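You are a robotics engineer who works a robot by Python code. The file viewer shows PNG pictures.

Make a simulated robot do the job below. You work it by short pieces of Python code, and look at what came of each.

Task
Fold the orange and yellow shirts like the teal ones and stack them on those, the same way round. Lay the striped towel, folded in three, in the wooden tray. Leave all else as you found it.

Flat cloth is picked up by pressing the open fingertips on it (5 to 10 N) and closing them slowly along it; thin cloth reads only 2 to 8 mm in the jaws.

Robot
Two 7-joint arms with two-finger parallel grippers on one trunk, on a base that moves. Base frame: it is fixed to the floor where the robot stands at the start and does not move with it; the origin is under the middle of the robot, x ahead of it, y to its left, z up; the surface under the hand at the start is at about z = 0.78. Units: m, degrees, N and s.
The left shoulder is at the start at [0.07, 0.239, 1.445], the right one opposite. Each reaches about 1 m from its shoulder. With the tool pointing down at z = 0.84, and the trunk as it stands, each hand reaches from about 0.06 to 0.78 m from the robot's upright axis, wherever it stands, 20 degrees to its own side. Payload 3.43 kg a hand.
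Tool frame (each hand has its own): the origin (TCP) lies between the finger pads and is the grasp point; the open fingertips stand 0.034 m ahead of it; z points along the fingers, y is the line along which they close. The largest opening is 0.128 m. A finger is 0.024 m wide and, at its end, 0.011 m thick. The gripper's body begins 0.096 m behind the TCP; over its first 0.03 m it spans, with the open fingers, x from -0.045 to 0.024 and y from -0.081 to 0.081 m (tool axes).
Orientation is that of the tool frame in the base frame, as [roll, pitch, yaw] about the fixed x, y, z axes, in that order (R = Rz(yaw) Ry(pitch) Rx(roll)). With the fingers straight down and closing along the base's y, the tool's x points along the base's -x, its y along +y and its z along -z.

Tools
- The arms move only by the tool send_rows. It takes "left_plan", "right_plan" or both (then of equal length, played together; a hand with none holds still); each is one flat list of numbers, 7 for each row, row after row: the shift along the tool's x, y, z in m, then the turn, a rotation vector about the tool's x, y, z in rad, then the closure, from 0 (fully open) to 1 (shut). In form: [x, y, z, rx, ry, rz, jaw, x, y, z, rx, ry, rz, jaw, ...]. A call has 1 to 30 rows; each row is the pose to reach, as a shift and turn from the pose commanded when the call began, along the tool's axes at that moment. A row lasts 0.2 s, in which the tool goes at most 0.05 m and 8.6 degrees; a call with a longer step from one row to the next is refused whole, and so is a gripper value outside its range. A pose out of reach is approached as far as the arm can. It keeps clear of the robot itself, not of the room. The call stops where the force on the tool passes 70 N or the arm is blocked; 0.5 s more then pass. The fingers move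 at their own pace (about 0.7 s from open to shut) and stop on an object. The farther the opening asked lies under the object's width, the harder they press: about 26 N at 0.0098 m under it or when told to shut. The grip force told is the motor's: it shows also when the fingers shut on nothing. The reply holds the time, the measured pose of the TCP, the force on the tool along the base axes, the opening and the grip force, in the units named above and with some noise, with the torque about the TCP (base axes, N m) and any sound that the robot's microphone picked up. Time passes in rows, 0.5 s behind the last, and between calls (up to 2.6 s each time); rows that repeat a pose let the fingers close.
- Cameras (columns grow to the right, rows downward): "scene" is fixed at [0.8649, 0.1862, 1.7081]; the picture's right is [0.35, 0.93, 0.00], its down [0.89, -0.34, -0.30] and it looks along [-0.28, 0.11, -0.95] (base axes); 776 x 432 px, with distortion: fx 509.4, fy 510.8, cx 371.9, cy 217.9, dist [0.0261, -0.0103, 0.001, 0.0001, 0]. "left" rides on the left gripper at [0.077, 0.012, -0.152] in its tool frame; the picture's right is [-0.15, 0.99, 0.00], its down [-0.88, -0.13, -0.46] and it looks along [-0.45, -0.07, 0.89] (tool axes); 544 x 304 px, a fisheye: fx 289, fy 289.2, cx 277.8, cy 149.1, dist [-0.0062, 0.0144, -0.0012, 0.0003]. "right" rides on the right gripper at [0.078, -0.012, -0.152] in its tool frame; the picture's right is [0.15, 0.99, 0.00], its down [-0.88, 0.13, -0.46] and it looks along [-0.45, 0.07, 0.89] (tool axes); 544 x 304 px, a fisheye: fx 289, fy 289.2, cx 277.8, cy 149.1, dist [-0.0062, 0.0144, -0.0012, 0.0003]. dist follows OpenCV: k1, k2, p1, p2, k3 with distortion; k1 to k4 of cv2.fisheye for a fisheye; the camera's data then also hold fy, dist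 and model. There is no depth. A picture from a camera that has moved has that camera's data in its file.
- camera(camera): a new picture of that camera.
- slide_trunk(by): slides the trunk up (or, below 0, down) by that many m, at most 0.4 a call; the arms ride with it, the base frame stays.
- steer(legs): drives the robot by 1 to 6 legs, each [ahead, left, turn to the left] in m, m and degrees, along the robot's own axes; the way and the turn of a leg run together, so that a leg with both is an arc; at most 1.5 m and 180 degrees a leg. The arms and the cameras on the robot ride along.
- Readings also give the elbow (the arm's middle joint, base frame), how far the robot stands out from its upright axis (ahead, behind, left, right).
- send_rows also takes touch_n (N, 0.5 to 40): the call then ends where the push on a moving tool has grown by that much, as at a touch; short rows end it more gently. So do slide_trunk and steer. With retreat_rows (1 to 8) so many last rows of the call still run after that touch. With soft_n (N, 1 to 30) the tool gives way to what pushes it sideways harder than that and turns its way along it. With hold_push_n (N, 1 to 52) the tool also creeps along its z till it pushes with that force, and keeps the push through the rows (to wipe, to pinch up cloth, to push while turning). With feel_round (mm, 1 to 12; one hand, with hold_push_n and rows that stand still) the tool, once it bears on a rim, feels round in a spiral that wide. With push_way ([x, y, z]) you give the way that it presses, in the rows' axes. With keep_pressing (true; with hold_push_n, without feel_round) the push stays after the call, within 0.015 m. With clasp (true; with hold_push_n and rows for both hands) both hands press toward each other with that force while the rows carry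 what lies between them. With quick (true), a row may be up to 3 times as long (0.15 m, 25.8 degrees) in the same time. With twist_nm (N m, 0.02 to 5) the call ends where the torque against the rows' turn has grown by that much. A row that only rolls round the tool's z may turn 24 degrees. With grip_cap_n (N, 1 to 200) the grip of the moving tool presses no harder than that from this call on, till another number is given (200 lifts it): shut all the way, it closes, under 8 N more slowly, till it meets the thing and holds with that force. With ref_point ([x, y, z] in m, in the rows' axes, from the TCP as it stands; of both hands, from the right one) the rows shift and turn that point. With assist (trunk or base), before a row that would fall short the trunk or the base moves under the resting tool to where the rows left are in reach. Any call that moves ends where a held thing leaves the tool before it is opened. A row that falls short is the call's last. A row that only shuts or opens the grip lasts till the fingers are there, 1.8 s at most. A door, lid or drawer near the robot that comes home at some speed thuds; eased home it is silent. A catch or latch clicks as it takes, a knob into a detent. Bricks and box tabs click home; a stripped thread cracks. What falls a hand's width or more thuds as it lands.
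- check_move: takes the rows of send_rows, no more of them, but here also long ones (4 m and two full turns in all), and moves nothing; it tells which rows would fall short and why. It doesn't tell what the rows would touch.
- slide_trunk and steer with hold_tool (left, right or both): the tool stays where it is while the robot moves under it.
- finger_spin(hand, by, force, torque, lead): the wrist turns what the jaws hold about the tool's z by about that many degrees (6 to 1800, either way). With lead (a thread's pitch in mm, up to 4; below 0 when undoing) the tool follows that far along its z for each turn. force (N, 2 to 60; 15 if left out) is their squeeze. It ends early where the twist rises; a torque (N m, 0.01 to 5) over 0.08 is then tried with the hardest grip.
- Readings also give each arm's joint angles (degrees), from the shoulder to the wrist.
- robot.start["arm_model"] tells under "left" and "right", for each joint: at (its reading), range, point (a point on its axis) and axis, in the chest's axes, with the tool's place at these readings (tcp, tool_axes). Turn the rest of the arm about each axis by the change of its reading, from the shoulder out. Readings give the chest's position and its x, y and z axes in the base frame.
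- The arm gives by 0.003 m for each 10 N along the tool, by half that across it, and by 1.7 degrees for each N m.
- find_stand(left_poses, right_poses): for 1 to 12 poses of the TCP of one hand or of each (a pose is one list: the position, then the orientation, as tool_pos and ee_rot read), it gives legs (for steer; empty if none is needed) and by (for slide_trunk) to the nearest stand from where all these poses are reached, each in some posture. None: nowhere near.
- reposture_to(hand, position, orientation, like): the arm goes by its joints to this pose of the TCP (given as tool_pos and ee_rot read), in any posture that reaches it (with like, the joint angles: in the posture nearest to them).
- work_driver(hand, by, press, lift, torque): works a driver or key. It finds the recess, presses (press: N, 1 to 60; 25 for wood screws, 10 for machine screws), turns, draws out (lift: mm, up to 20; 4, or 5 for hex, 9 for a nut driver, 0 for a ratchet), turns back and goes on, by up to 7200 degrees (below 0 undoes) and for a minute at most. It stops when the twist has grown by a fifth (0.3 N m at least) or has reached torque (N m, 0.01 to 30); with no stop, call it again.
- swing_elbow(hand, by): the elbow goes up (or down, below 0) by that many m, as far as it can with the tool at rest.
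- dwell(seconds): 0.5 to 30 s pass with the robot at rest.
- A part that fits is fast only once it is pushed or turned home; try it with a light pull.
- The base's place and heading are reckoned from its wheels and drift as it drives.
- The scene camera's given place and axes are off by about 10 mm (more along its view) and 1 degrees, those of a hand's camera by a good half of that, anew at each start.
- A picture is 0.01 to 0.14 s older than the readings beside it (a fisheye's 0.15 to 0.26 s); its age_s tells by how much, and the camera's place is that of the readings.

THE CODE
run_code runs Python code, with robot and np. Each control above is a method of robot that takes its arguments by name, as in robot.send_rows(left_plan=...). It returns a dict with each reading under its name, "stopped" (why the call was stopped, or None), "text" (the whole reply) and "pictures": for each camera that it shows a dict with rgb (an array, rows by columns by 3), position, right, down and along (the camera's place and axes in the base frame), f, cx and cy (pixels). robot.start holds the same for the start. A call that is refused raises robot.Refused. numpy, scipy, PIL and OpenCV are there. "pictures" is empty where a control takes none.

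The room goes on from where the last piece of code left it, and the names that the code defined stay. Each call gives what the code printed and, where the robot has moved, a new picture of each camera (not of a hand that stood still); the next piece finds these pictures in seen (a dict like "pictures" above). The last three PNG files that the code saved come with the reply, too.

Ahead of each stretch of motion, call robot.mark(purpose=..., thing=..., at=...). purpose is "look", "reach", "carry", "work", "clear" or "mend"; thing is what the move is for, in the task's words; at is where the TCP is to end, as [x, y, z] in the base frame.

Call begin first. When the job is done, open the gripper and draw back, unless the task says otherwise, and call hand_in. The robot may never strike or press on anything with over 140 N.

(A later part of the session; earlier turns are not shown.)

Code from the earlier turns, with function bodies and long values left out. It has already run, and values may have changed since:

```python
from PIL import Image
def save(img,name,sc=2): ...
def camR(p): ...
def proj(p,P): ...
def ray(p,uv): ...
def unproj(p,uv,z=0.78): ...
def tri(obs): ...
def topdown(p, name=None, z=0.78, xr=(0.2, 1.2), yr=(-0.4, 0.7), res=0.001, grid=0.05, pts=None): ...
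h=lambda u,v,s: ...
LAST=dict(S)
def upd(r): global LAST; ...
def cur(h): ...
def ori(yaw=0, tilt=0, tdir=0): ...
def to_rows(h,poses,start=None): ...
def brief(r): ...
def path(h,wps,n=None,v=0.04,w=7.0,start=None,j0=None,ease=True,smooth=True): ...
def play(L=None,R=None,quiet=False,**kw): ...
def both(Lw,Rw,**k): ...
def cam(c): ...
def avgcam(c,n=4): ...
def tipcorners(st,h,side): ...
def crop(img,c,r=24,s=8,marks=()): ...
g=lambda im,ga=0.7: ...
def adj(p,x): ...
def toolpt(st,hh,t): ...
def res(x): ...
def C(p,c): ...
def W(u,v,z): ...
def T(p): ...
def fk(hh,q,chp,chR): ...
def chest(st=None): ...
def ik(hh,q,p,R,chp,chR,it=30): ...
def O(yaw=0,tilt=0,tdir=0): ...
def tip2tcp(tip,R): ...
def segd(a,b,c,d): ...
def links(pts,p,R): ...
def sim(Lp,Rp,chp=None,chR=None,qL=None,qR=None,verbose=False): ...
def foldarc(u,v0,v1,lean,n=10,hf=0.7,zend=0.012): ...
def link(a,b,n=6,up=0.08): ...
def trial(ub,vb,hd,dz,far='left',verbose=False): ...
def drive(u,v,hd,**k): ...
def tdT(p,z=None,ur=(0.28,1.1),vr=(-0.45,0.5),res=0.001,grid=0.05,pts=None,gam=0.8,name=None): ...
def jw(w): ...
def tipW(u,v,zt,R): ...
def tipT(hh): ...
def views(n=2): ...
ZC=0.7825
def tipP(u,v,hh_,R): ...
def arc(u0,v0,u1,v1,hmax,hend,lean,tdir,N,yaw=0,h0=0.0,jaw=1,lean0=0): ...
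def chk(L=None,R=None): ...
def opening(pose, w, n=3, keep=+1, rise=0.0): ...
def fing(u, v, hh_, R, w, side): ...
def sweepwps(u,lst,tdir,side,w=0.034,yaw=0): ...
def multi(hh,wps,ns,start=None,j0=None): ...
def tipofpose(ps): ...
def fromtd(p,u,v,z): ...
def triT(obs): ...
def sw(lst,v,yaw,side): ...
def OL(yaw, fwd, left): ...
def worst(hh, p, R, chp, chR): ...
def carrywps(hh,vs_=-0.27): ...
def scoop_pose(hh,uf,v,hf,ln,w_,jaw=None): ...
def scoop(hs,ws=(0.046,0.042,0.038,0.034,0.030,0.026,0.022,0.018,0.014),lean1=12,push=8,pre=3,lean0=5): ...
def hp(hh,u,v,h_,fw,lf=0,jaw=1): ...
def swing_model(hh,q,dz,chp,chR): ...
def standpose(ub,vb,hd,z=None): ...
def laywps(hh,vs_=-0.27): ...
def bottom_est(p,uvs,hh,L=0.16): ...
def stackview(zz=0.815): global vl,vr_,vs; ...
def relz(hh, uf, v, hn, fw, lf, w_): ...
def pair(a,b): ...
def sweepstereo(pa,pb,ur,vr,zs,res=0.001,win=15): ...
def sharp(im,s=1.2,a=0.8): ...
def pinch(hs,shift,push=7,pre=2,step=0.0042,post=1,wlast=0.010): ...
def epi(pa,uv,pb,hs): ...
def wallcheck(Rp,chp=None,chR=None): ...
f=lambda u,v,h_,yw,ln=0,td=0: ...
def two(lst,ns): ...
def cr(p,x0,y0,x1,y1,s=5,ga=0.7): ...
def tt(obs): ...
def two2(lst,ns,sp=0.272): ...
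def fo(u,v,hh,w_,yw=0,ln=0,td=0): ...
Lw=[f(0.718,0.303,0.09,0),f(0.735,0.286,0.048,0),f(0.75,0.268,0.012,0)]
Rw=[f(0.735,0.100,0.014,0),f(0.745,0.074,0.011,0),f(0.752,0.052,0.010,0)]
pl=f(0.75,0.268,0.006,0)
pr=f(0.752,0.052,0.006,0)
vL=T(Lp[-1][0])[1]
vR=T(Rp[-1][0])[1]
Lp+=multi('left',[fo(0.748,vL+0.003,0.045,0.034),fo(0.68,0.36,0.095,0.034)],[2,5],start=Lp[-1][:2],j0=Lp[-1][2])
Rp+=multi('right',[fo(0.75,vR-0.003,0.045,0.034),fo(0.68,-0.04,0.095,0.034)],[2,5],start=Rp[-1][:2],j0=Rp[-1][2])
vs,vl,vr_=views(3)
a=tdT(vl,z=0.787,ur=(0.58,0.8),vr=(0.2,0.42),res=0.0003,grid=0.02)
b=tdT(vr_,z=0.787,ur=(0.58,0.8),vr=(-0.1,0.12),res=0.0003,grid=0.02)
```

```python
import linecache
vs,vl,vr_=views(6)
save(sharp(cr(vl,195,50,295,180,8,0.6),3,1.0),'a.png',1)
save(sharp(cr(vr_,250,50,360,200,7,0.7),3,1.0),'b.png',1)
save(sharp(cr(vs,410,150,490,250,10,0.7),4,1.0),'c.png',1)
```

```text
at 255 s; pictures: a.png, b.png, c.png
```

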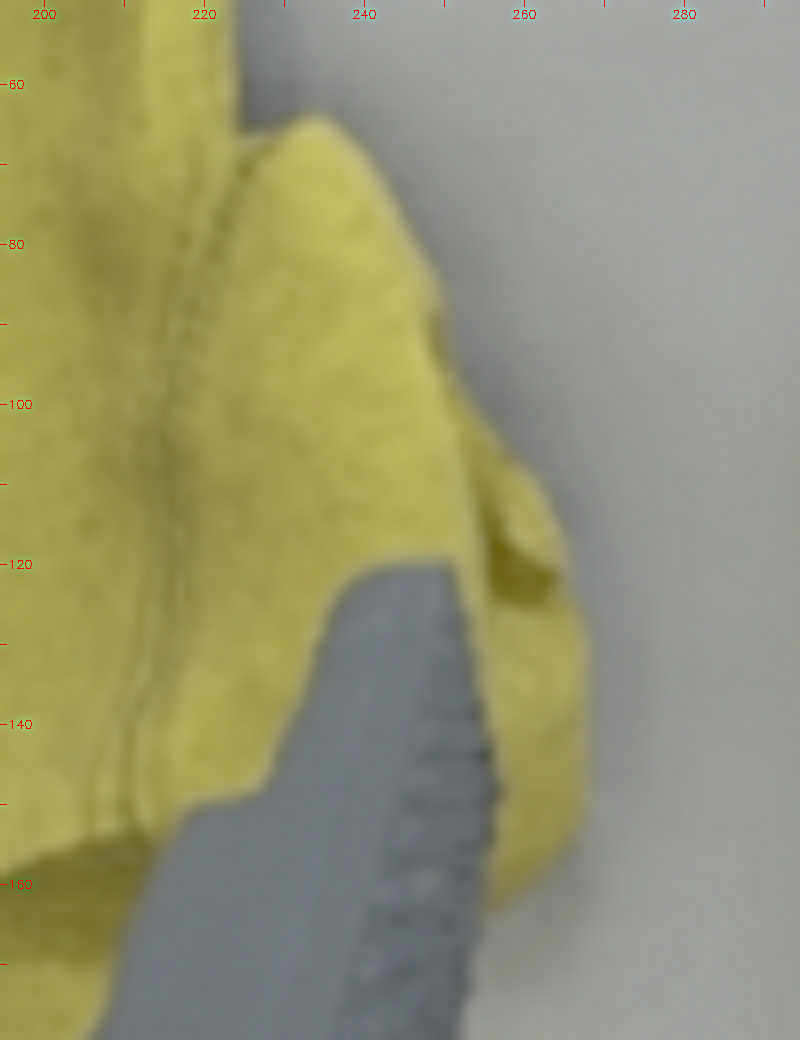

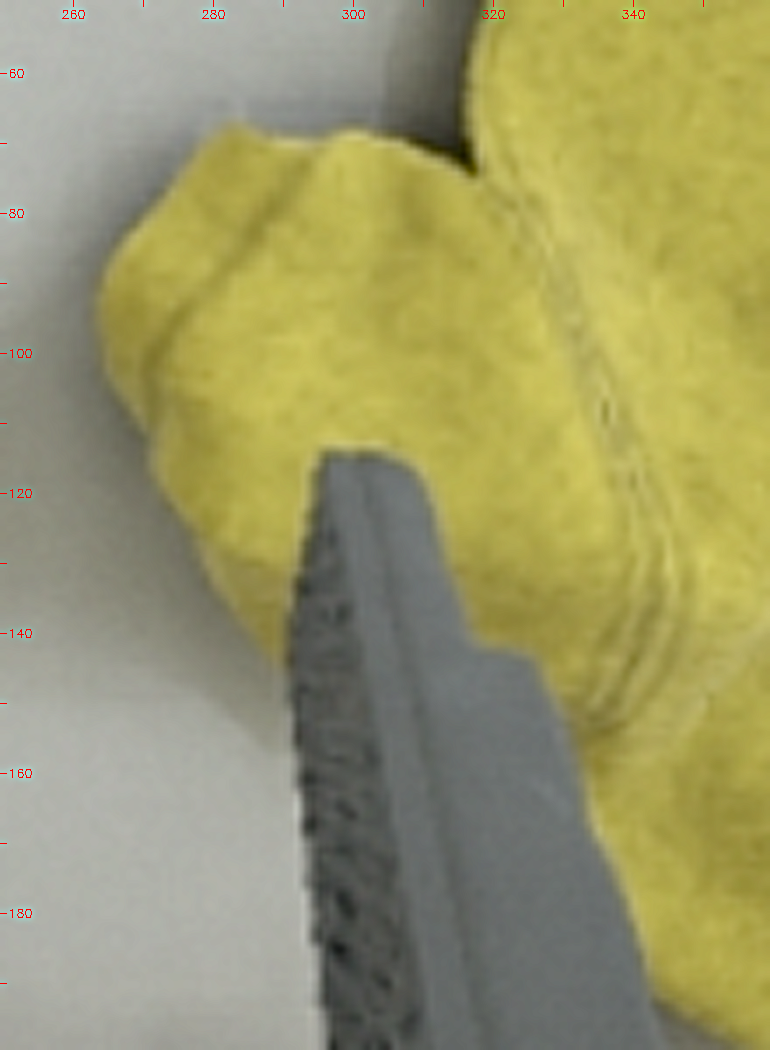

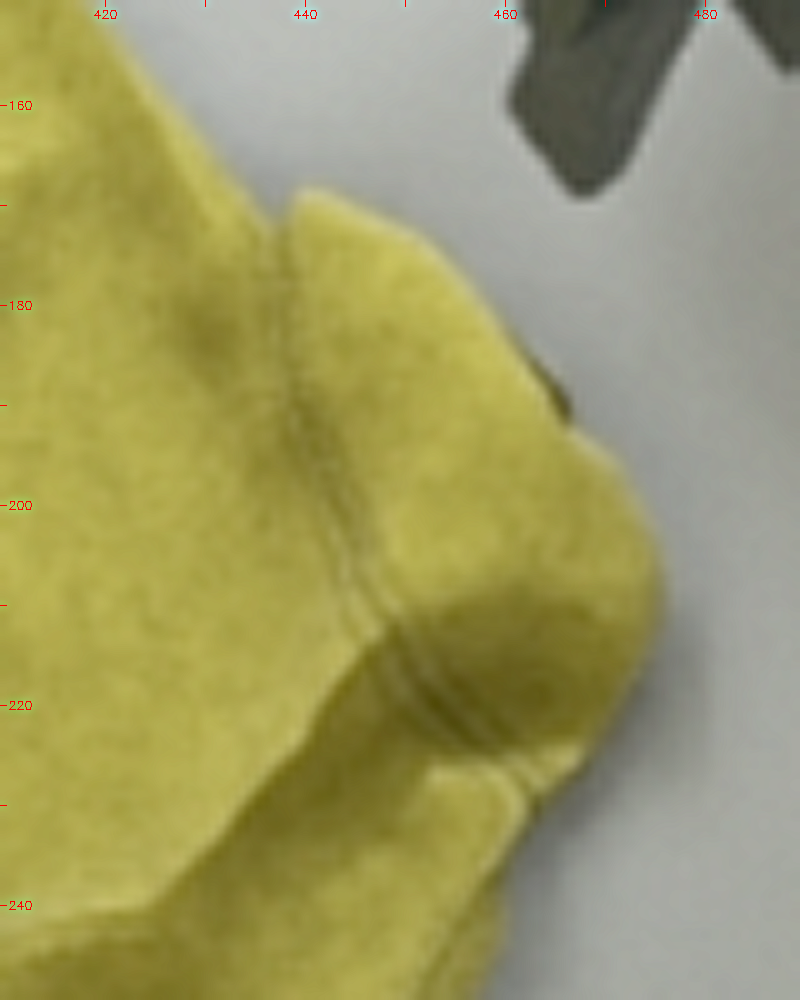

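```python
def foldL(yawL=0,ln=38):
    Lp=multi('left',[f(0.705,0.36,0.02,yawL)],[14])+arc(0.705,0.36,0.705,0.165,0.072,0.014,ln,90,14,yaw=yawL)
    Rp=multi('right',[f(0.55,0.10,0.09,0),f(0.41,0.265,0.02,0)],[7,7])+arc(0.41,0.265,0.41,0.22,0.024,0.012,ln,90,14)
    return Lp,Rp
def foldR(ln=38):
    Rp=multi('right',[f(0.69,-0.01,0.02,0)],[14])+arc(0.69,-0.01,0.69,0.145,0.062,0.02,ln,-90,14)
    Lp=multi('left',[f(0.55,0.22,0.09,0),f(0.425,0.035,0.02,0)],[7,7])+arc(0.425,0.035,0.425,0.082,0.024,0.012,ln,-90,14)
    return Lp,Rp
for nm,(Lp,Rp) in dict(L0=foldL(0),L90=foldL(-80),R=foldR()).items():
    print(nm,sim(Lp,Rp)[0],wallcheck(Rp).min()); chk(Lp,Rp)
```

```text
L0 {'eL': 0.058, 'eR': 0.0, 'gap': 0.094, 'wall': 0.11, 'back': 0.305, 'lim': 1.0, 'body': 0.142} -0.263
left hand would fall short: row 24, 25, 26, 27, 28 (row 24: the arm is stretched; short by 0.006 m and 1.0 degrees; the last pose is in reach with the trunk moved by -0.25 m; with assist the robot looks for a place from which the rows are in reach)
L90 {'eL': 0.058, 'eR': 0.0, 'gap': 0.094, 'wall': 0.11, 'back': 0.267, 'lim': 1.0, 'body': 0.142} -0.263
left hand would fall short: row 24, 25, 26, 27, 28 (row 24: the arm is stretched; short by 0.006 m and 1.0 degrees; the last pose is in reach with the trunk moved by -0.25 m; with assist the robot looks for a place from which the rows are in reach)
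R {'eL': 0.0, 'eR': 0.042, 'gap': 0.072, 'wall': 0.112, 'back': 0.32, 'lim': 1.0, 'body': 0.156} -0.26
right hand would fall short: row 25, 26, 27, 28 (row 25: the arm is stretched; short by 0.009 m and 1.0 degrees; the last pose is in reach with the trunk moved by -0.3 m; with assist the robot looks for a place from which the rows are in reach)
at 255 s; pictures: scene
```

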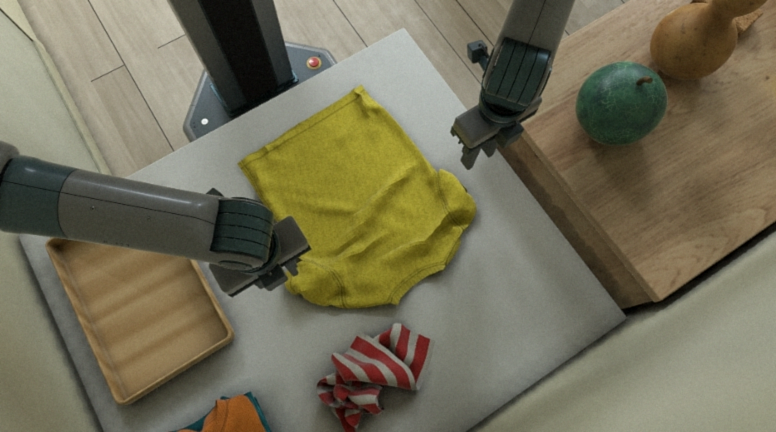

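```python
for st in [(0.125,0.145,0),(0.11,0.16,0)]:
  for z in [1.4445,1.38]:
    chp,chR=standpose(*st,z=z)
    for nm,(Lp,Rp) in dict(L0=foldL(0),L90=foldL(-80),R=foldR()).items():
        pre=[(cur('left')[0],cur('left')[1],1)]*3; preR=[(cur('right')[0],cur('right')[1],1)]*3
        o,q=sim(pre,preR,chp,chR)
        print(st,z,nm,sim(Lp,Rp,chp,chR,q['left'],q['right'])[0],wallcheck(Rp,chp,chR).min())
```

```text
(0.125, 0.145, 0) 1.4445 L0 {'eL': 0.01, 'eR': 0.0, 'gap': 0.109, 'wall': 0.067, 'back': 0.305, 'lim': 1.0, 'body': 0.062} -0.308
(0.125, 0.145, 0) 1.4445 L90 {'eL': 0.01, 'eR': 0.0, 'gap': 0.109, 'wall': 0.067, 'back': 0.267, 'lim': 1.0, 'body': 0.062} -0.308
(0.125, 0.145, 0) 1.4445 R {'eL': 0.0, 'eR': 0.014, 'gap': 0.086, 'wall': 0.064, 'back': 0.32, 'lim': 1.0, 'body': 0.078} -0.31
(0.125, 0.145, 0) 1.38 L0 {'eL': 0.0, 'eR': 0.0, 'gap': 0.121, 'wall': 0.052, 'back': 0.305, 'lim': 8.035, 'body': 0.06} -0.321
(0.125, 0.145, 0) 1.38 L90 {'eL': 0.0, 'eR': 0.0, 'gap': 0.118, 'wall': 0.052, 'back': 0.267, 'lim': 7.079, 'body': 0.06} -0.321
(0.125, 0.145, 0) 1.38 R {'eL': 0.0, 'eR': 0.0, 'gap': 0.086, 'wall': 0.047, 'back': 0.32, 'lim': 5.744, 'body': 0.075} -0.326
(0.11, 0.16, 0) 1.4445 L0 {'eL': 0.027, 'eR': 0.0, 'gap': 0.109, 'wall': 0.077, 'back': 0.305, 'lim': 1.0, 'body': 0.078} -0.297
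(0.11, 0.16, 0) 1.4445 L90 {'eL': 0.027, 'eR': 0.0, 'gap': 0.109, 'wall': 0.077, 'back': 0.267, 'lim': 1.0, 'body': 0.078} -0.297
(0.11, 0.16, 0) 1.4445 R {'eL': 0.0, 'eR': 0.013, 'gap': 0.086, 'wall': 0.075, 'back': 0.32, 'lim': 1.0, 'body': 0.092} -0.299
(0.11, 0.16, 0) 1.38 L0 {'eL': 0.0, 'eR': 0.0, 'gap': 0.115, 'wall': 0.061, 'back': 0.305, 'lim': 2.193, 'body': 0.075} -0.312
(0.11, 0.16, 0) 1.38 L90 {'eL': 0.0, 'eR': 0.0, 'gap': 0.117, 'wall': 0.061, 'back': 0.267, 'lim': 1.811, 'body': 0.075} -0.312
(0.11, 0.16, 0) 1.38 R {'eL': 0.0, 'eR': 0.0, 'gap': 0.086, 'wall': 0.058, 'back': 0.32, 'lim': 6.689, 'body': 0.09} -0.315
at 255 s; pictures: none, as the robot has not moved
```

```python
robot.mark(purpose='reach',thing='yellow shirt left sleeve',at=list(map(float,cur('left')[0])))
r=drive(0.115,0.157,0,hold_tool='both')
print(T(r['right_elbow']))
r=upd(robot.slide_trunk(by=-0.085,hold_tool='both')); brief(r); print(T(r['right_elbow']),r['chest position'])
print(tipT('left'),tipT('right'))
for nm,(Lp,Rp) in dict(L90=foldL(-80),R=foldR()).items():
    print(nm,sim(Lp,Rp)[0],wallcheck(Rp).min()); chk(Lp,Rp)
```

```text
t=257.2 stop=None
 L p=[0.5941, 0.4865, 0.9136] rot=[179.7, 0.0, -168.8] F=[-0.1, 0.4, -0.6] w=0.0340 g=0.0 q=[65.5, 36.5, -99.8, 94.8, 66.6, -68.6, 64.6] el=[0.382, 0.714, 1.288]
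 R p=[0.6725, 0.0924, 0.9118] rot=[179.8, 0.1, -168.6] F=[1.0, -0.9, 0.7] w=0.0347 g=0.0 q=[66.8, 35.8, -102.1, 94.7, 67.3, -66.7, 65.5] el=[0.569, -0.2, 1.293]
base [0.1155 0.1534 0.    ] 0.1999999999999993 [0.62, 0.3, 0.55, 0.54]
[ 0.51878051 -0.30761629  1.293     ]
t=259.1 stop=None
 L p=[0.5949, 0.487, 0.9137] rot=[179.7, -0.1, -168.8] F=[0.7, -0.2, -0.3] w=0.0340 g=0.1 q=[72.3, 39.6, -97.5, 103.2, 71.6, -75.5, 66.8] el=[0.382, 0.734, 1.248]
 R p=[0.6732, 0.0928, 0.9119] rot=[179.7, 0.1, -168.6] F=[0.4, 0.1, 0.5] w=0.0347 g=0.0 q=[73.7, 39.0, -99.8, 103.2, 72.2, -73.4, 67.7] el=[0.577, -0.218, 1.254]
[ 0.5230984  -0.32683492  1.254     ] [0.0882, 0.1778, 1.358]
[0.6787344  0.3611691  0.10270052] [ 0.67839262 -0.04073178  0.10090052]
L90 {'eL': 0.0, 'eR': 0.0, 'gap': 0.119, 'wall': 0.052, 'back': 0.267, 'lim': 6.487, 'body': 0.065} -0.321
every row is in reach
R {'eL': 0.0, 'eR': 0.0, 'gap': 0.086, 'wall': 0.047, 'back': 0.32, 'lim': 9.037, 'body': 0.079} -0.325
every row is in reach
at 259 s; pictures: scene
```

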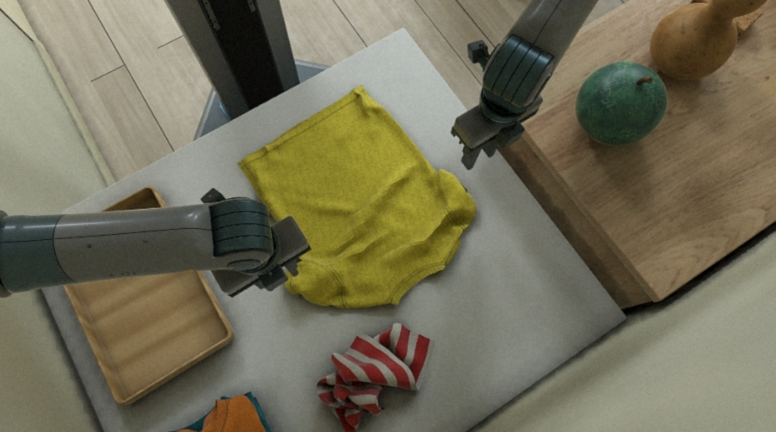

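```python
Lp=multi('left',[fo(0.70,0.355,0.055,0.04,-90)],[14])
Rp=multi('right',[fo(0.58,0.09,0.10,0.034),fo(0.45,0.24,0.08,0.034),fo(0.408,0.274,0.045,0.034)],[5,6,3])
print(sim(Lp,Rp)[0],wallcheck(Rp).min())
robot.mark(purpose='reach',thing='yellow shirt left sleeve and hem corner',at=list(map(float,Lp[-1][0])))
r=play(Lp,Rp); print(T(r['right_elbow']))
vs,vl,vr_=views(4)
a=tdT(vl,z=0.787,ur=(0.6,0.8),vr=(0.24,0.42),res=0.0003,grid=0.02);b=tdT(vr_,z=0.783,ur=(0.34,0.54),vr=(0.18,0.36),res=0.0003,grid=0.02)
Image.fromarray(np.hstack([a,b])).save('a.png')
save(sharp(cr(vl,170,40,390,200,5,0.6),3,0.8),'b.png',1)
```

```text
{'eL': 0.0, 'eR': 0.0, 'gap': 0.093, 'wall': 0.057, 'back': 0.273, 'lim': 20.471, 'body': 0.096} -0.316
t=263.2 stop=None
 L p=[0.6177, 0.4844, 0.8708] rot=[-180.0, -0.2, 101.2] F=[-0.2, 0.4, -0.2] w=0.0399 g=0.1 q=[75.1, 34.8, -107.1, 94.9, 73.9, -66.3, -24.6] el=[0.409, 0.709, 1.254]
 R p=[0.3472, 0.3485, 0.859] rot=[-179.8, 0.0, -168.7] F=[0.1, -0.4, 0.8] w=0.0347 g=0.0 q=[57.9, -2.3, -107.2, 111.0, 54.6, -88.8, 118.6] el=[0.538, 0.072, 1.124]
[ 0.54167881 -0.03481477  1.124     ]
at 263 s; pictures: scene, right, left, a.png, b.png
```

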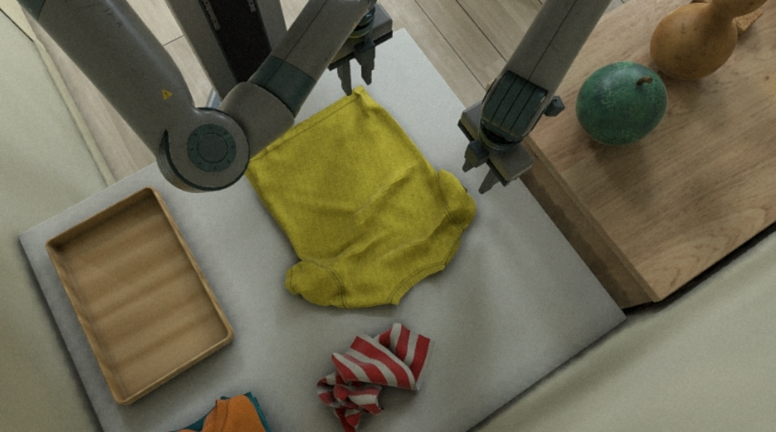

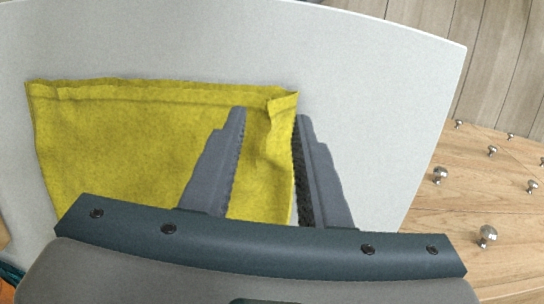

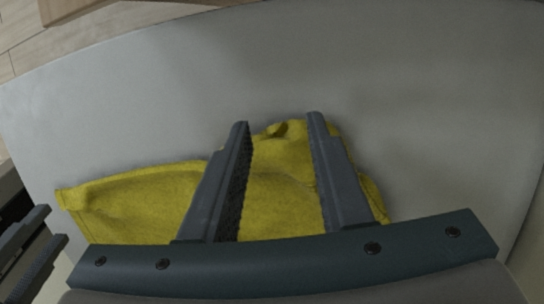

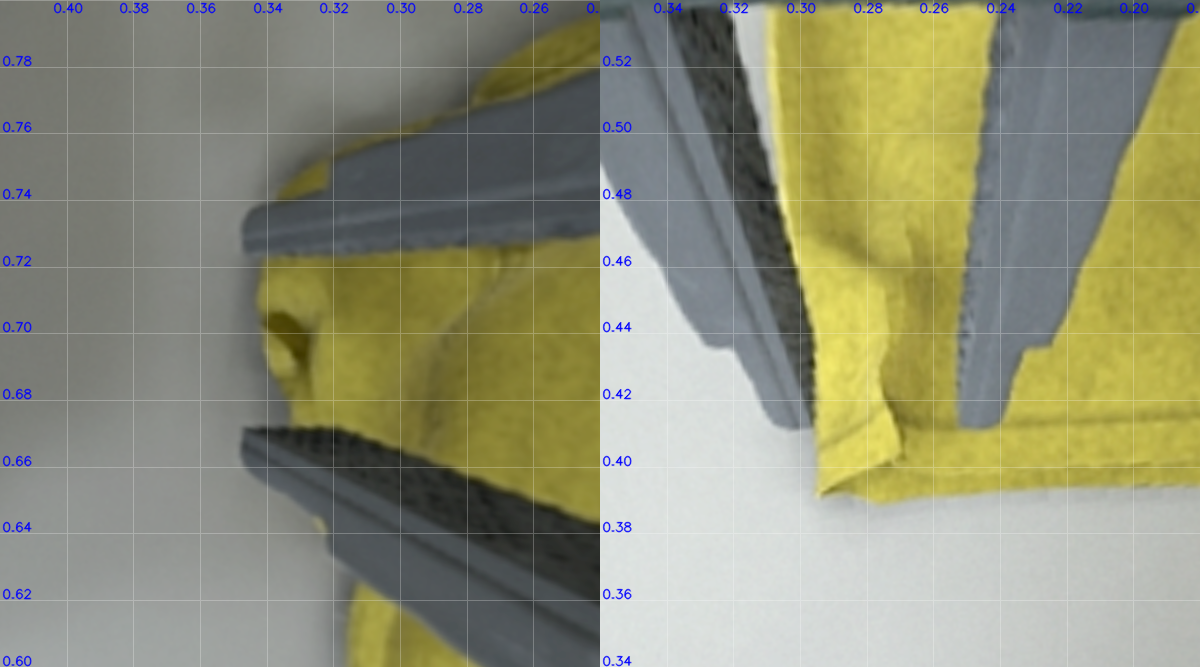

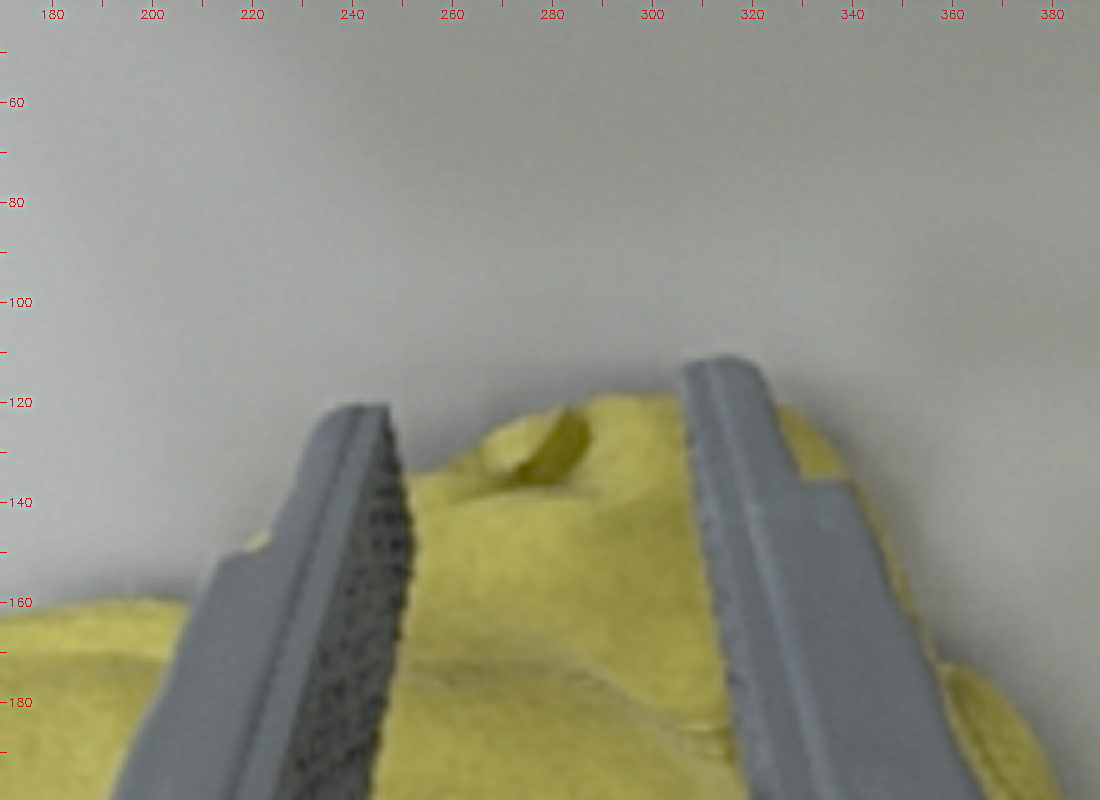

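```python
Lp=multi('left',[fo(0.70,0.347,0.018,0.038,-90),fo(0.70,0.341,0.001,0.038,-90)],[3,3])
Rp=multi('right',[fo(0.409,0.273,0.016,0.034),fo(0.409,0.273,0.0005,0.034)],[3,3])
robot.mark(purpose='reach',thing='yellow shirt left sleeve and hem corner',at=list(map(float,Lp[-1][0])))
r=play(Lp,Rp)
r=pinch(['left','right'],{'left':[0.012,0,0],'right':[0,-0.016,0]},push=6.5)
if LAST['left_gripper_width']>0.002:
    Lp=multi('left',[f(0.713,0.35,0.02,-94),f(0.722,0.378,0.03,-108)],[3,4])
    robot.mark(purpose='mend',thing='yellow shirt left sleeve',at=list(map(float,Lp[-1][0])))
    r=play(Lp,None)
vs,vl,vr_=views(4)
tdT(vs,ur=(0.35,0.88),vr=(-0.1,0.47),res=0.0006,name='t.png')
save(g(np.vstack([vl['rgb'],vr_['rgb']]),0.6),'l.png',2)
```

```text
t=264.8 stop=None
 L p=[0.6201, 0.4714, 0.8182] rot=[-180.0, 0.2, 101.3] F=[0.0, 0.2, 2.5] w=0.0370 g=0.2 q=[70.0, 31.4, -107.3, 88.7, 71.4, -62.7, -25.5] el=[0.415, 0.688, 1.219]
 R p=[0.3477, 0.3484, 0.8172] rot=[-179.8, 0.0, -168.7] F=[-0.4, -0.5, 1.4] w=0.0343 g=0.1 q=[54.8, -1.8, -109.5, 106.2, 51.1, -85.4, 115.9] el=[0.525, 0.066, 1.104]
t=267.5 stop=None
 L p=[0.6316, 0.4729, 0.8159] rot=[179.9, 0.3, 101.2] F=[-2.0, 0.4, 6.3] w=0.0043 g=26.3 q=[69.8, 30.5, -106.6, 85.9, 72.5, -62.5, -27.8] el=[0.418, 0.682, 1.217]
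 R p=[0.3507, 0.3344, 0.8165] rot=[179.9, 0.1, -168.6] F=[0.7, 2.0, 7.9] w=0.0043 g=7.3 q=[54.8, 0.3, -109.7, 108.2, 50.2, -85.1, 115.9] el=[0.53, 0.051, 1.103]
left tip [ 7.121e-01  3.398e-01 -6.000e-04]
right tip [0.4095 0.2593 0.    ]
t=269.4 stop=None
 L p=[0.6336, 0.5131, 0.844] rot=[-179.6, 0.0, 83.5] F=[-1.7, -1.3, -0.6] w=0.0040 g=25.9 q=[73.1, 34.6, -107.2, 87.5, 75.7, -63.5, -49.2] el=[0.407, 0.707, 1.242]
 R p=[0.3513, 0.3334, 0.8167] rot=[179.9, 0.1, -168.6] F=[0.0, 1.4, 5.0] w=0.0043 g=6.9 q=[54.8, 0.4, -109.7, 108.4, 50.1, -85.2, 115.9] el=[0.53, 0.05, 1.103]
at 270 s; pictures: scene, right, left, t.png, l.png
```

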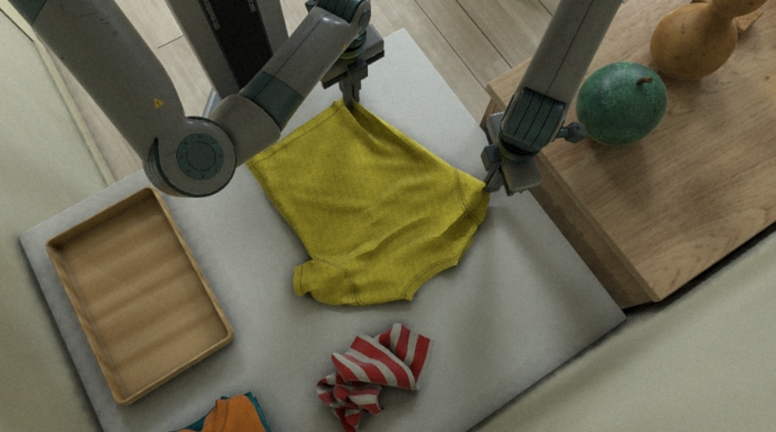

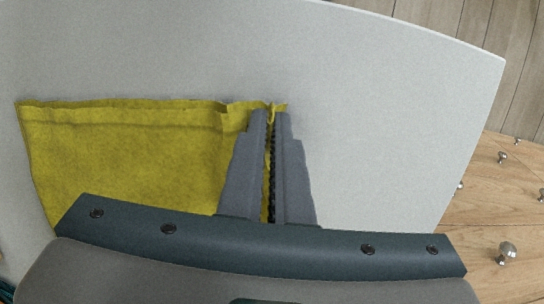

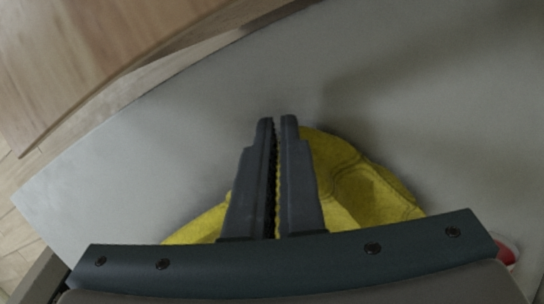

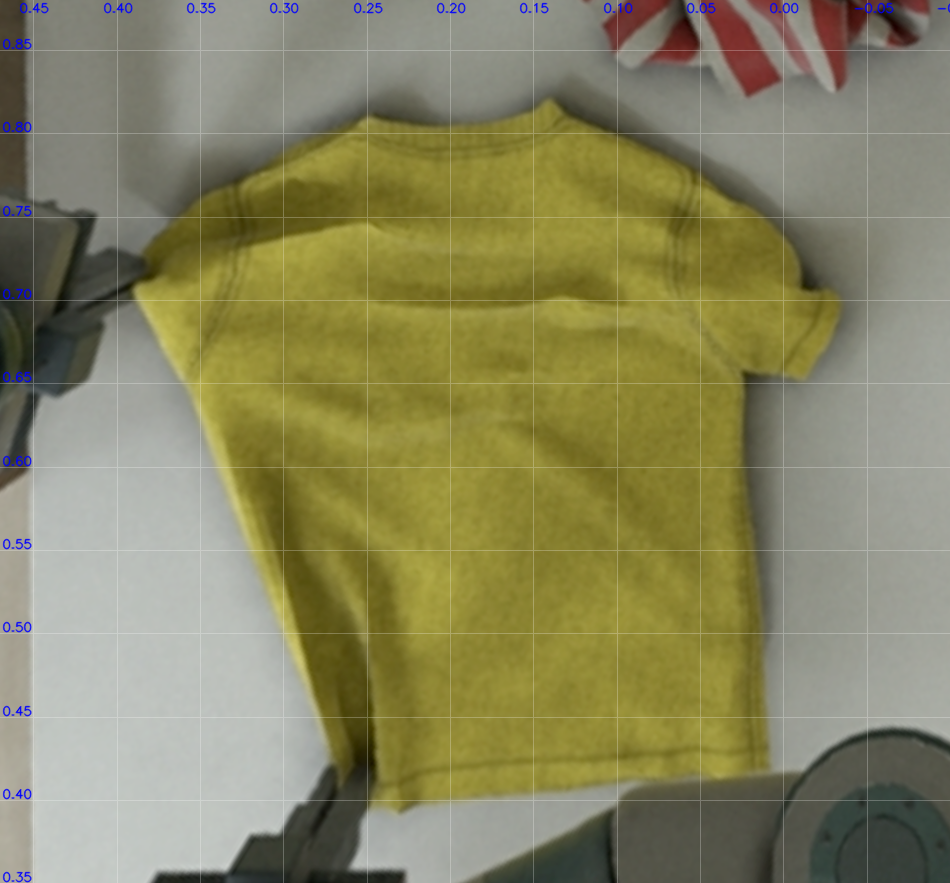

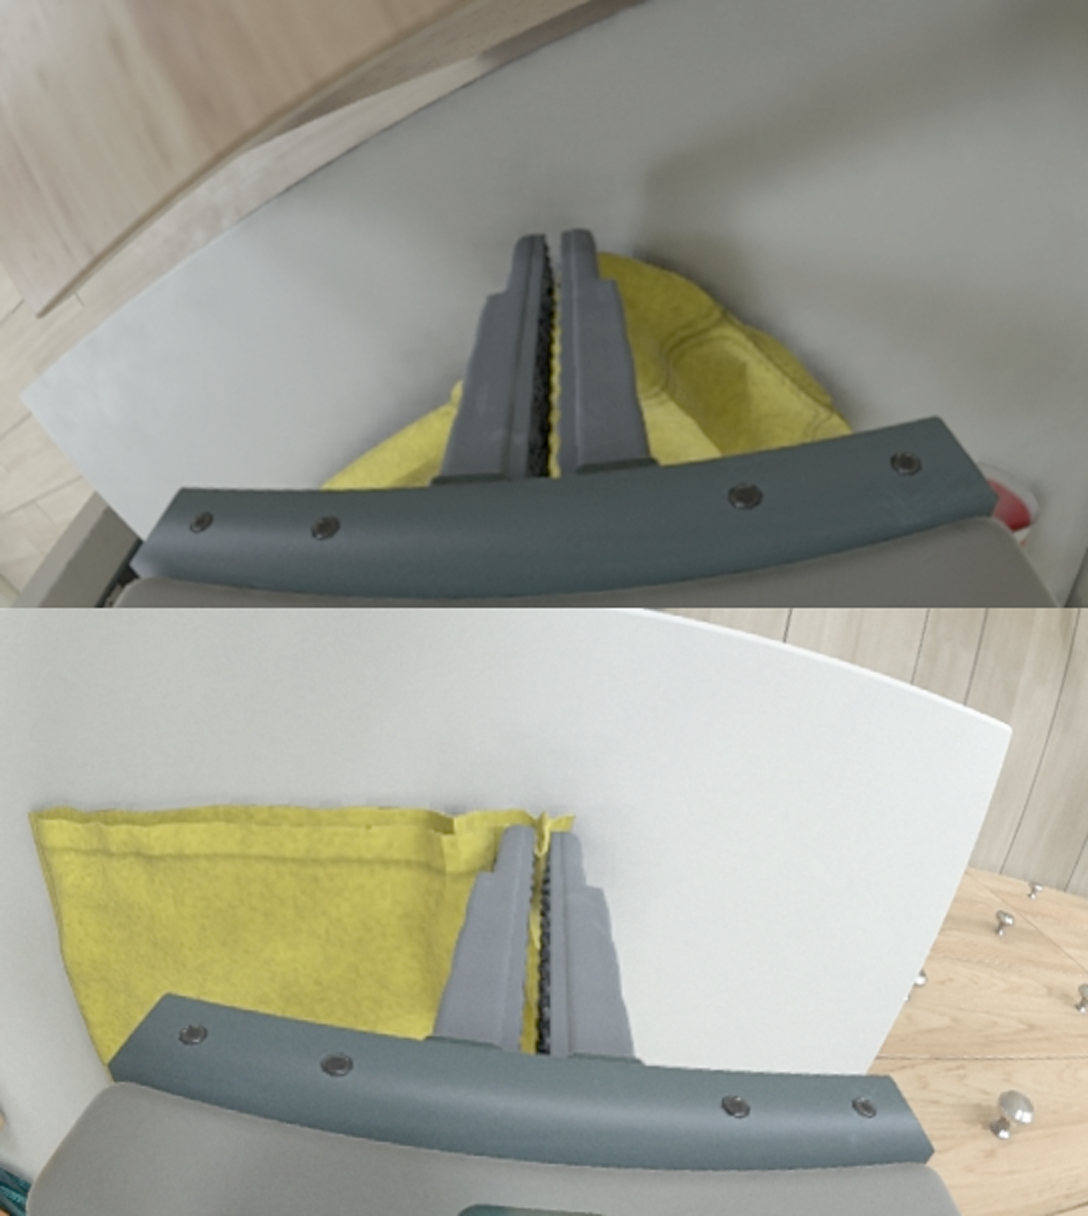

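```python
def arc2(p0,p1,hmax,h0,hend,y0,y1,lean,tdir,N):
    out=[]
    for k in range(1,N+1):
        a=k/N; a=0.5*a+0.5*(3*a*a-2*a**3)
        ff=(1-np.cos(np.pi*a))/2; ff=0.7*ff+0.3*a
        R=O(y0+(y1-y0)*min(1,a*1.6),lean*a,tdir)
        out.append((tipP(p0[0]+(p1[0]-p0[0])*ff,p0[1]+(p1[1]-p0[1])*ff,h0*(1-a)+hmax*np.sin(np.pi*a)+hend*a,R),R,1))
    return out
AL=arc2((0.718,0.374),(0.728,0.192),0.058,0.03,0.016,-108,-86,38,94,14)
AR=arc2((0.4095,0.262),(0.412,0.232),0.024,0.0,0.012,0,4,38,94,14)
tp=lambda P:T(P[0]+P[1].apply([0,0,0.034]))-[0,0,ZC]
print([round(np.linalg.norm(tp(a)-tp(b)),3) for a,b in zip(AL,AR)])
print([tp(a).round(3) for a in AL])
chk(AL,AR); print(sim(AL,AR)[0],wallcheck(AR).min())
```

```text
[np.float64(0.329), np.float64(0.328), np.float64(0.327), np.float64(0.325), np.float64(0.323), np.float64(0.32), np.float64(0.318), np.float64(0.317), np.float64(0.317), np.float64(0.317), np.float64(0.317), np.float64(0.318), np.float64(0.318), np.float64(0.319)]
[array([0.718, 0.371, 0.037]), array([0.718, 0.366, 0.046]), array([0.719, 0.356, 0.057]), array([0.72 , 0.343, 0.067]), array([0.721, 0.326, 0.075]), array([0.722, 0.305, 0.08 ]), array([0.723, 0.283, 0.081]), array([0.724, 0.261, 0.078]), array([0.725, 0.24 , 0.07 ]), array([0.726, 0.223, 0.059]), array([0.727, 0.21 , 0.047]), array([0.728, 0.2  , 0.035]), array([0.728, 0.195, 0.024]), array([0.728, 0.192, 0.016])]
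every row is in reach
{'eL': 0.0, 'eR': 0.0, 'gap': 0.143, 'wall': 0.112, 'back': 0.238, 'lim': 6.711, 'body': 0.073} -0.27
at 270 s; pictures: scene
```

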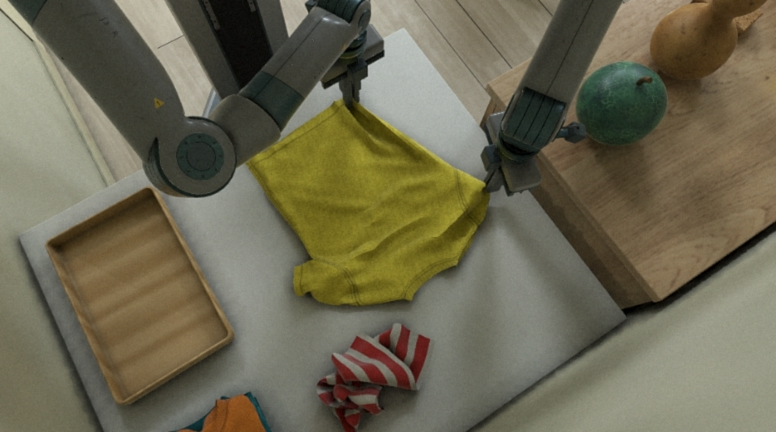

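```python
robot.mark(purpose='work',thing='yellow shirt left side',at=list(map(float,AL[-1][0])))
r=play(AL[:10],AR[:10])
vs,vl,vr_=views(3)
save(g(vs['rgb'][60:340,200:560],0.7),'t.png',4)
save(g(np.vstack([vl['rgb'],vr_['rgb']]),0.6),'l.png',2)
```

```text
t=272.2 stop=None
 L p=[0.6732, 0.3442, 0.872] rot=[179.2, -28.7, 105.6] F=[-0.3, 0.6, 0.1] w=0.0040 g=26.0 q=[74.8, -0.3, -112.3, 65.5, 76.0, -91.4, -13.9] el=[0.513, 0.474, 1.233]
 R p=[0.3612, 0.2963, 0.8356] rot=[151.4, 0.0, -165.0] F=[-0.5, -0.4, 0.7] w=0.0043 g=6.8 q=[51.6, 22.3, -107.8, 122.6, 34.2, -57.8, 107.1] el=[0.531, -0.115, 1.096]
at 272 s; pictures: scene, right, left, t.png, l.png
```

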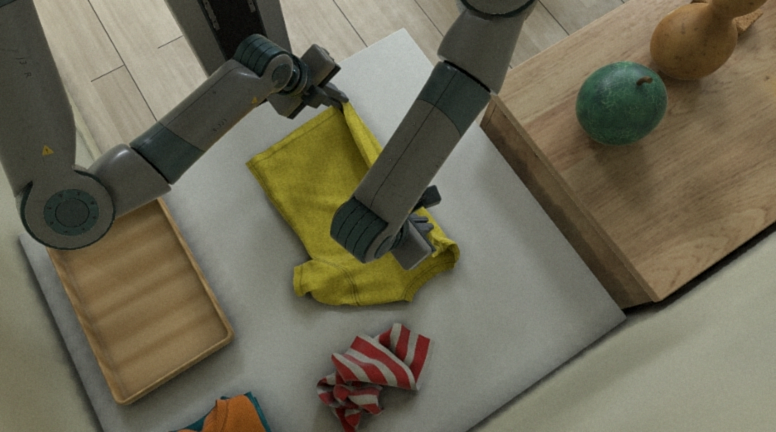

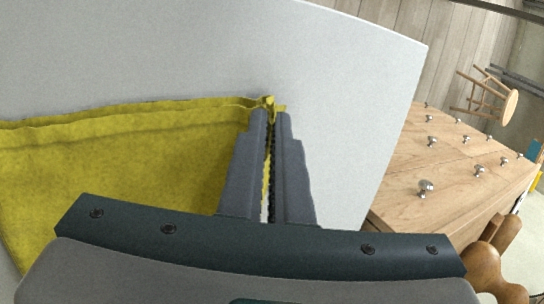

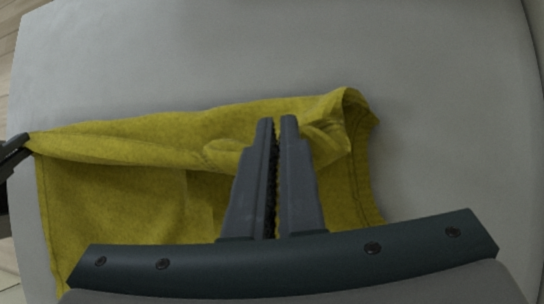

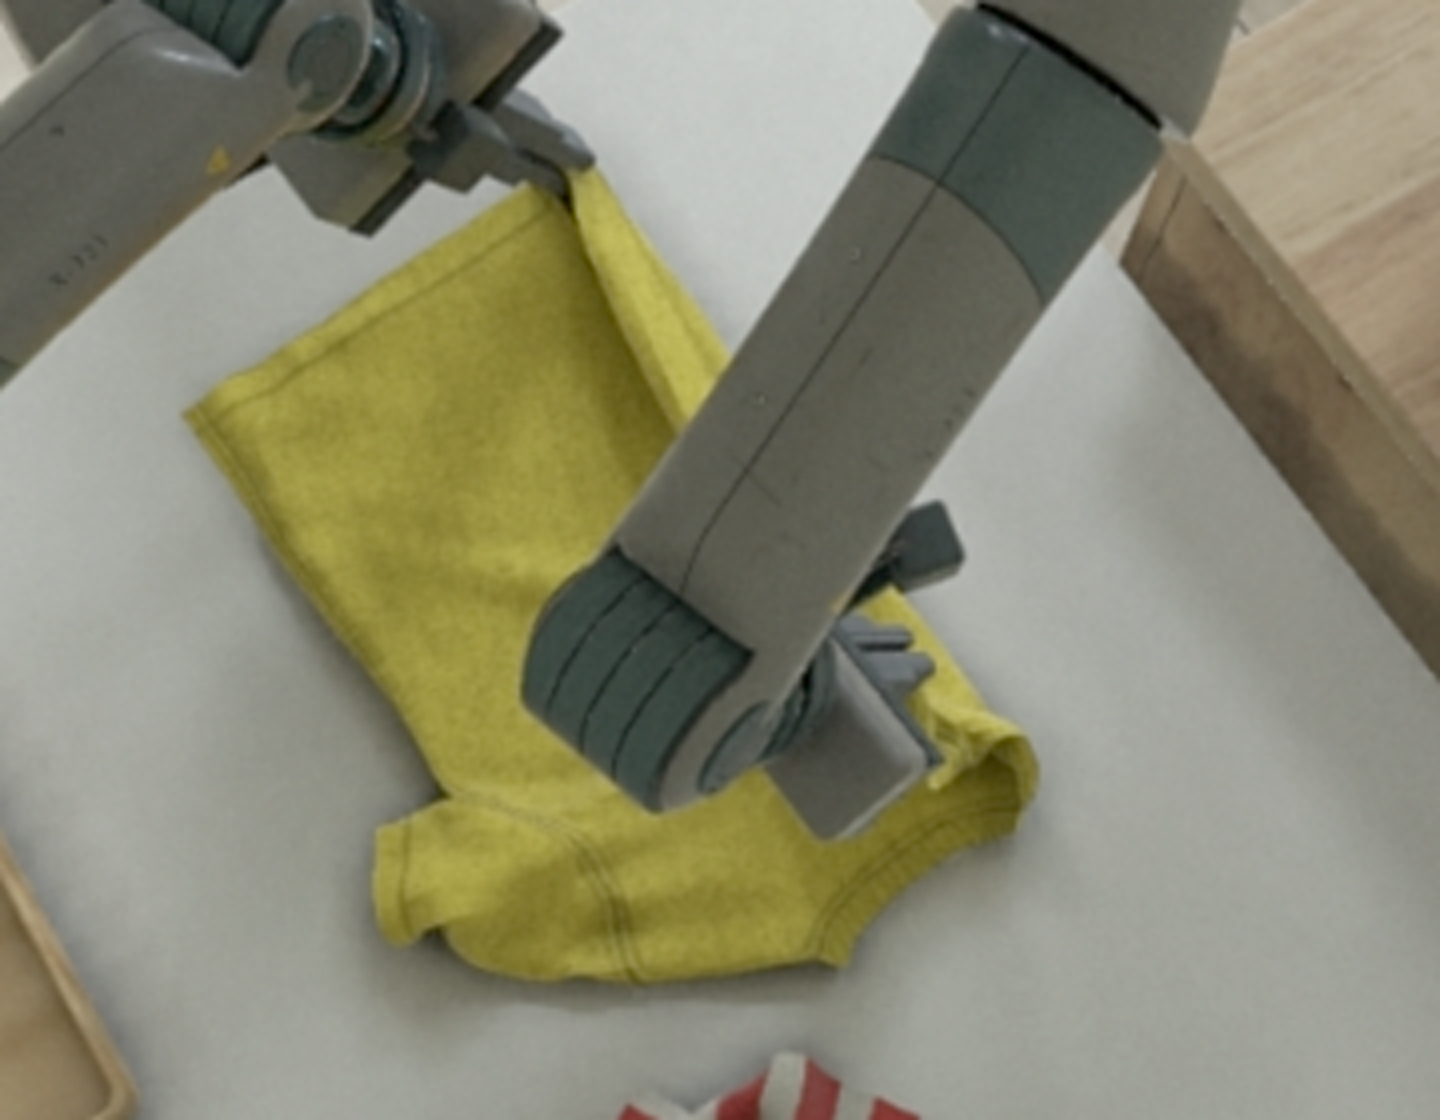

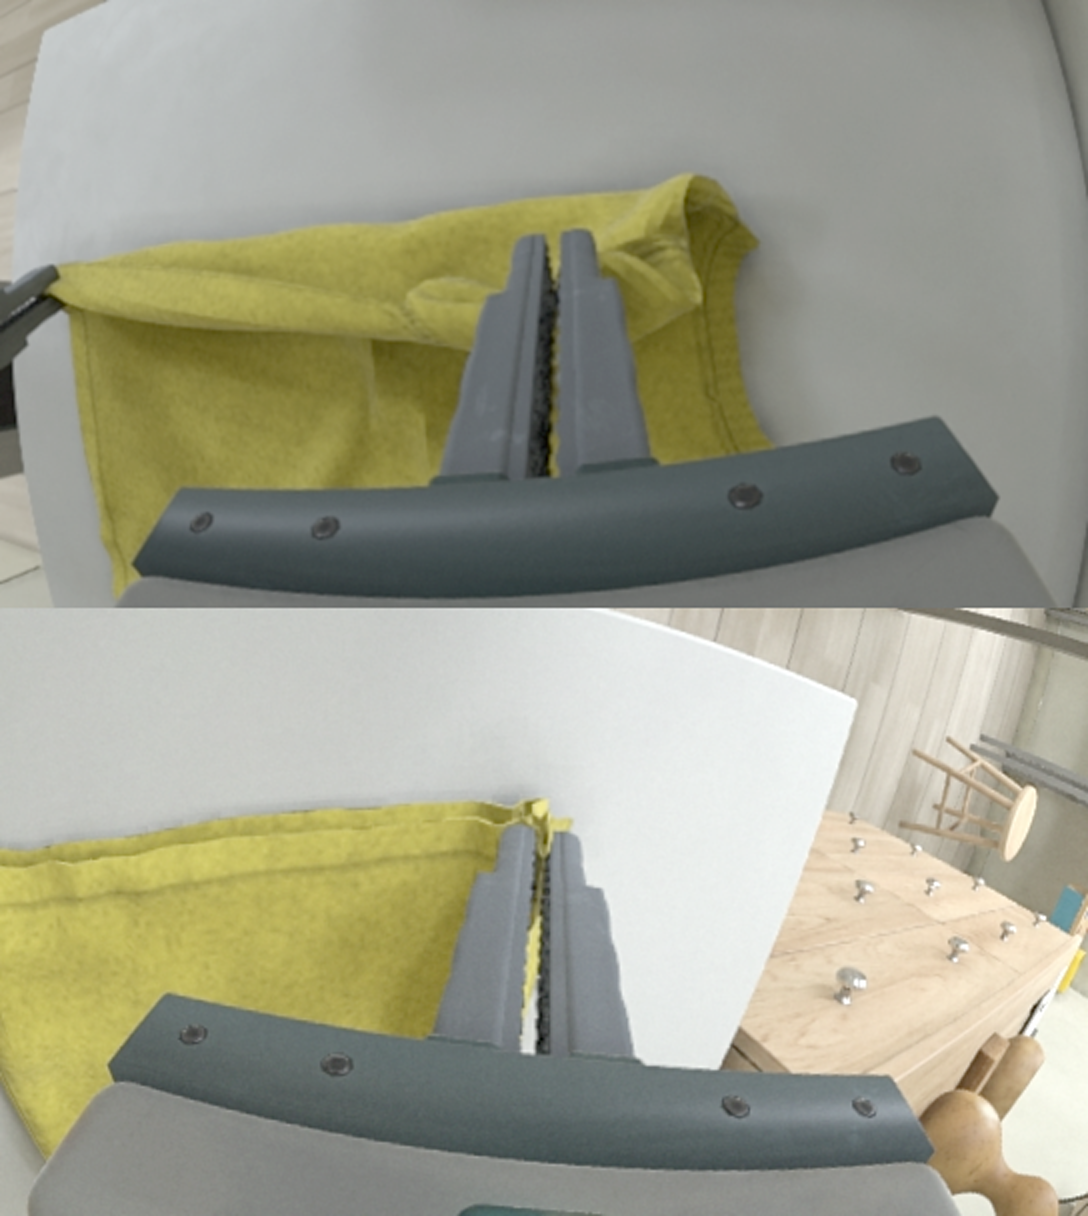

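```python
pe=AL[-1]
AL2=AL[10:]+[(pe[0],pe[1],jw(w_)) for w_ in (0.014,0.028,0.04)]
AR2=AR[10:]+opening(AR[-1],0.034,keep=-1)
Lw=[fo(0.727,0.205,0.052,0.04,-86,30,94),fo(0.722,0.275,0.058,0.04,-86,8,94)]
Rw=sweepwps(0.413,[(0.245,0.032,32),(0.268,0.032,20)],94,1,yaw=4)
AL2+=multi('left',Lw,[3,4],start=AL2[-1][:2],j0=AL2[-1][2]); AR2+=multi('right',Rw,[3,4],start=AR2[-1][:2],j0=AR2[-1][2])
print(wallcheck(AR2).min())
r=play(AL2,AR2)
vs,vl,vr_=views(3)
tdT(vs,ur=(0.35,0.88),vr=(-0.1,0.4),res=0.0006,name='t.png')
save(g(np.vstack([vl['rgb'],vr_['rgb']]),0.6),'l.png',2)
tdT(vl,z=0.795,ur=(0.58,0.84),vr=(0.1,0.34),res=0.0003,grid=0.02,name='a.png',gam=0.6)
```

```text
-0.27
t=275.6 stop=None
 L p=[0.6551, 0.4072, 0.8741] rot=[-179.7, -8.1, 105.2] F=[0.2, 0.5, -0.7] w=0.0399 g=0.0 q=[75.4, 20.2, -106.7, 85.0, 74.9, -75.5, -15.9] el=[0.471, 0.619, 1.245]
 R p=[0.3594, 0.317, 0.8407] rot=[160.0, -0.1, -164.7] F=[-1.8, -0.4, 0.0] w=0.0337 g=0.0 q=[54.1, 14.5, -107.7, 120.2, 40.0, -68.3, 109.7] el=[0.543, -0.055, 1.103]
at 276 s; pictures: scene, right, left, t.png, l.png, a.png
```

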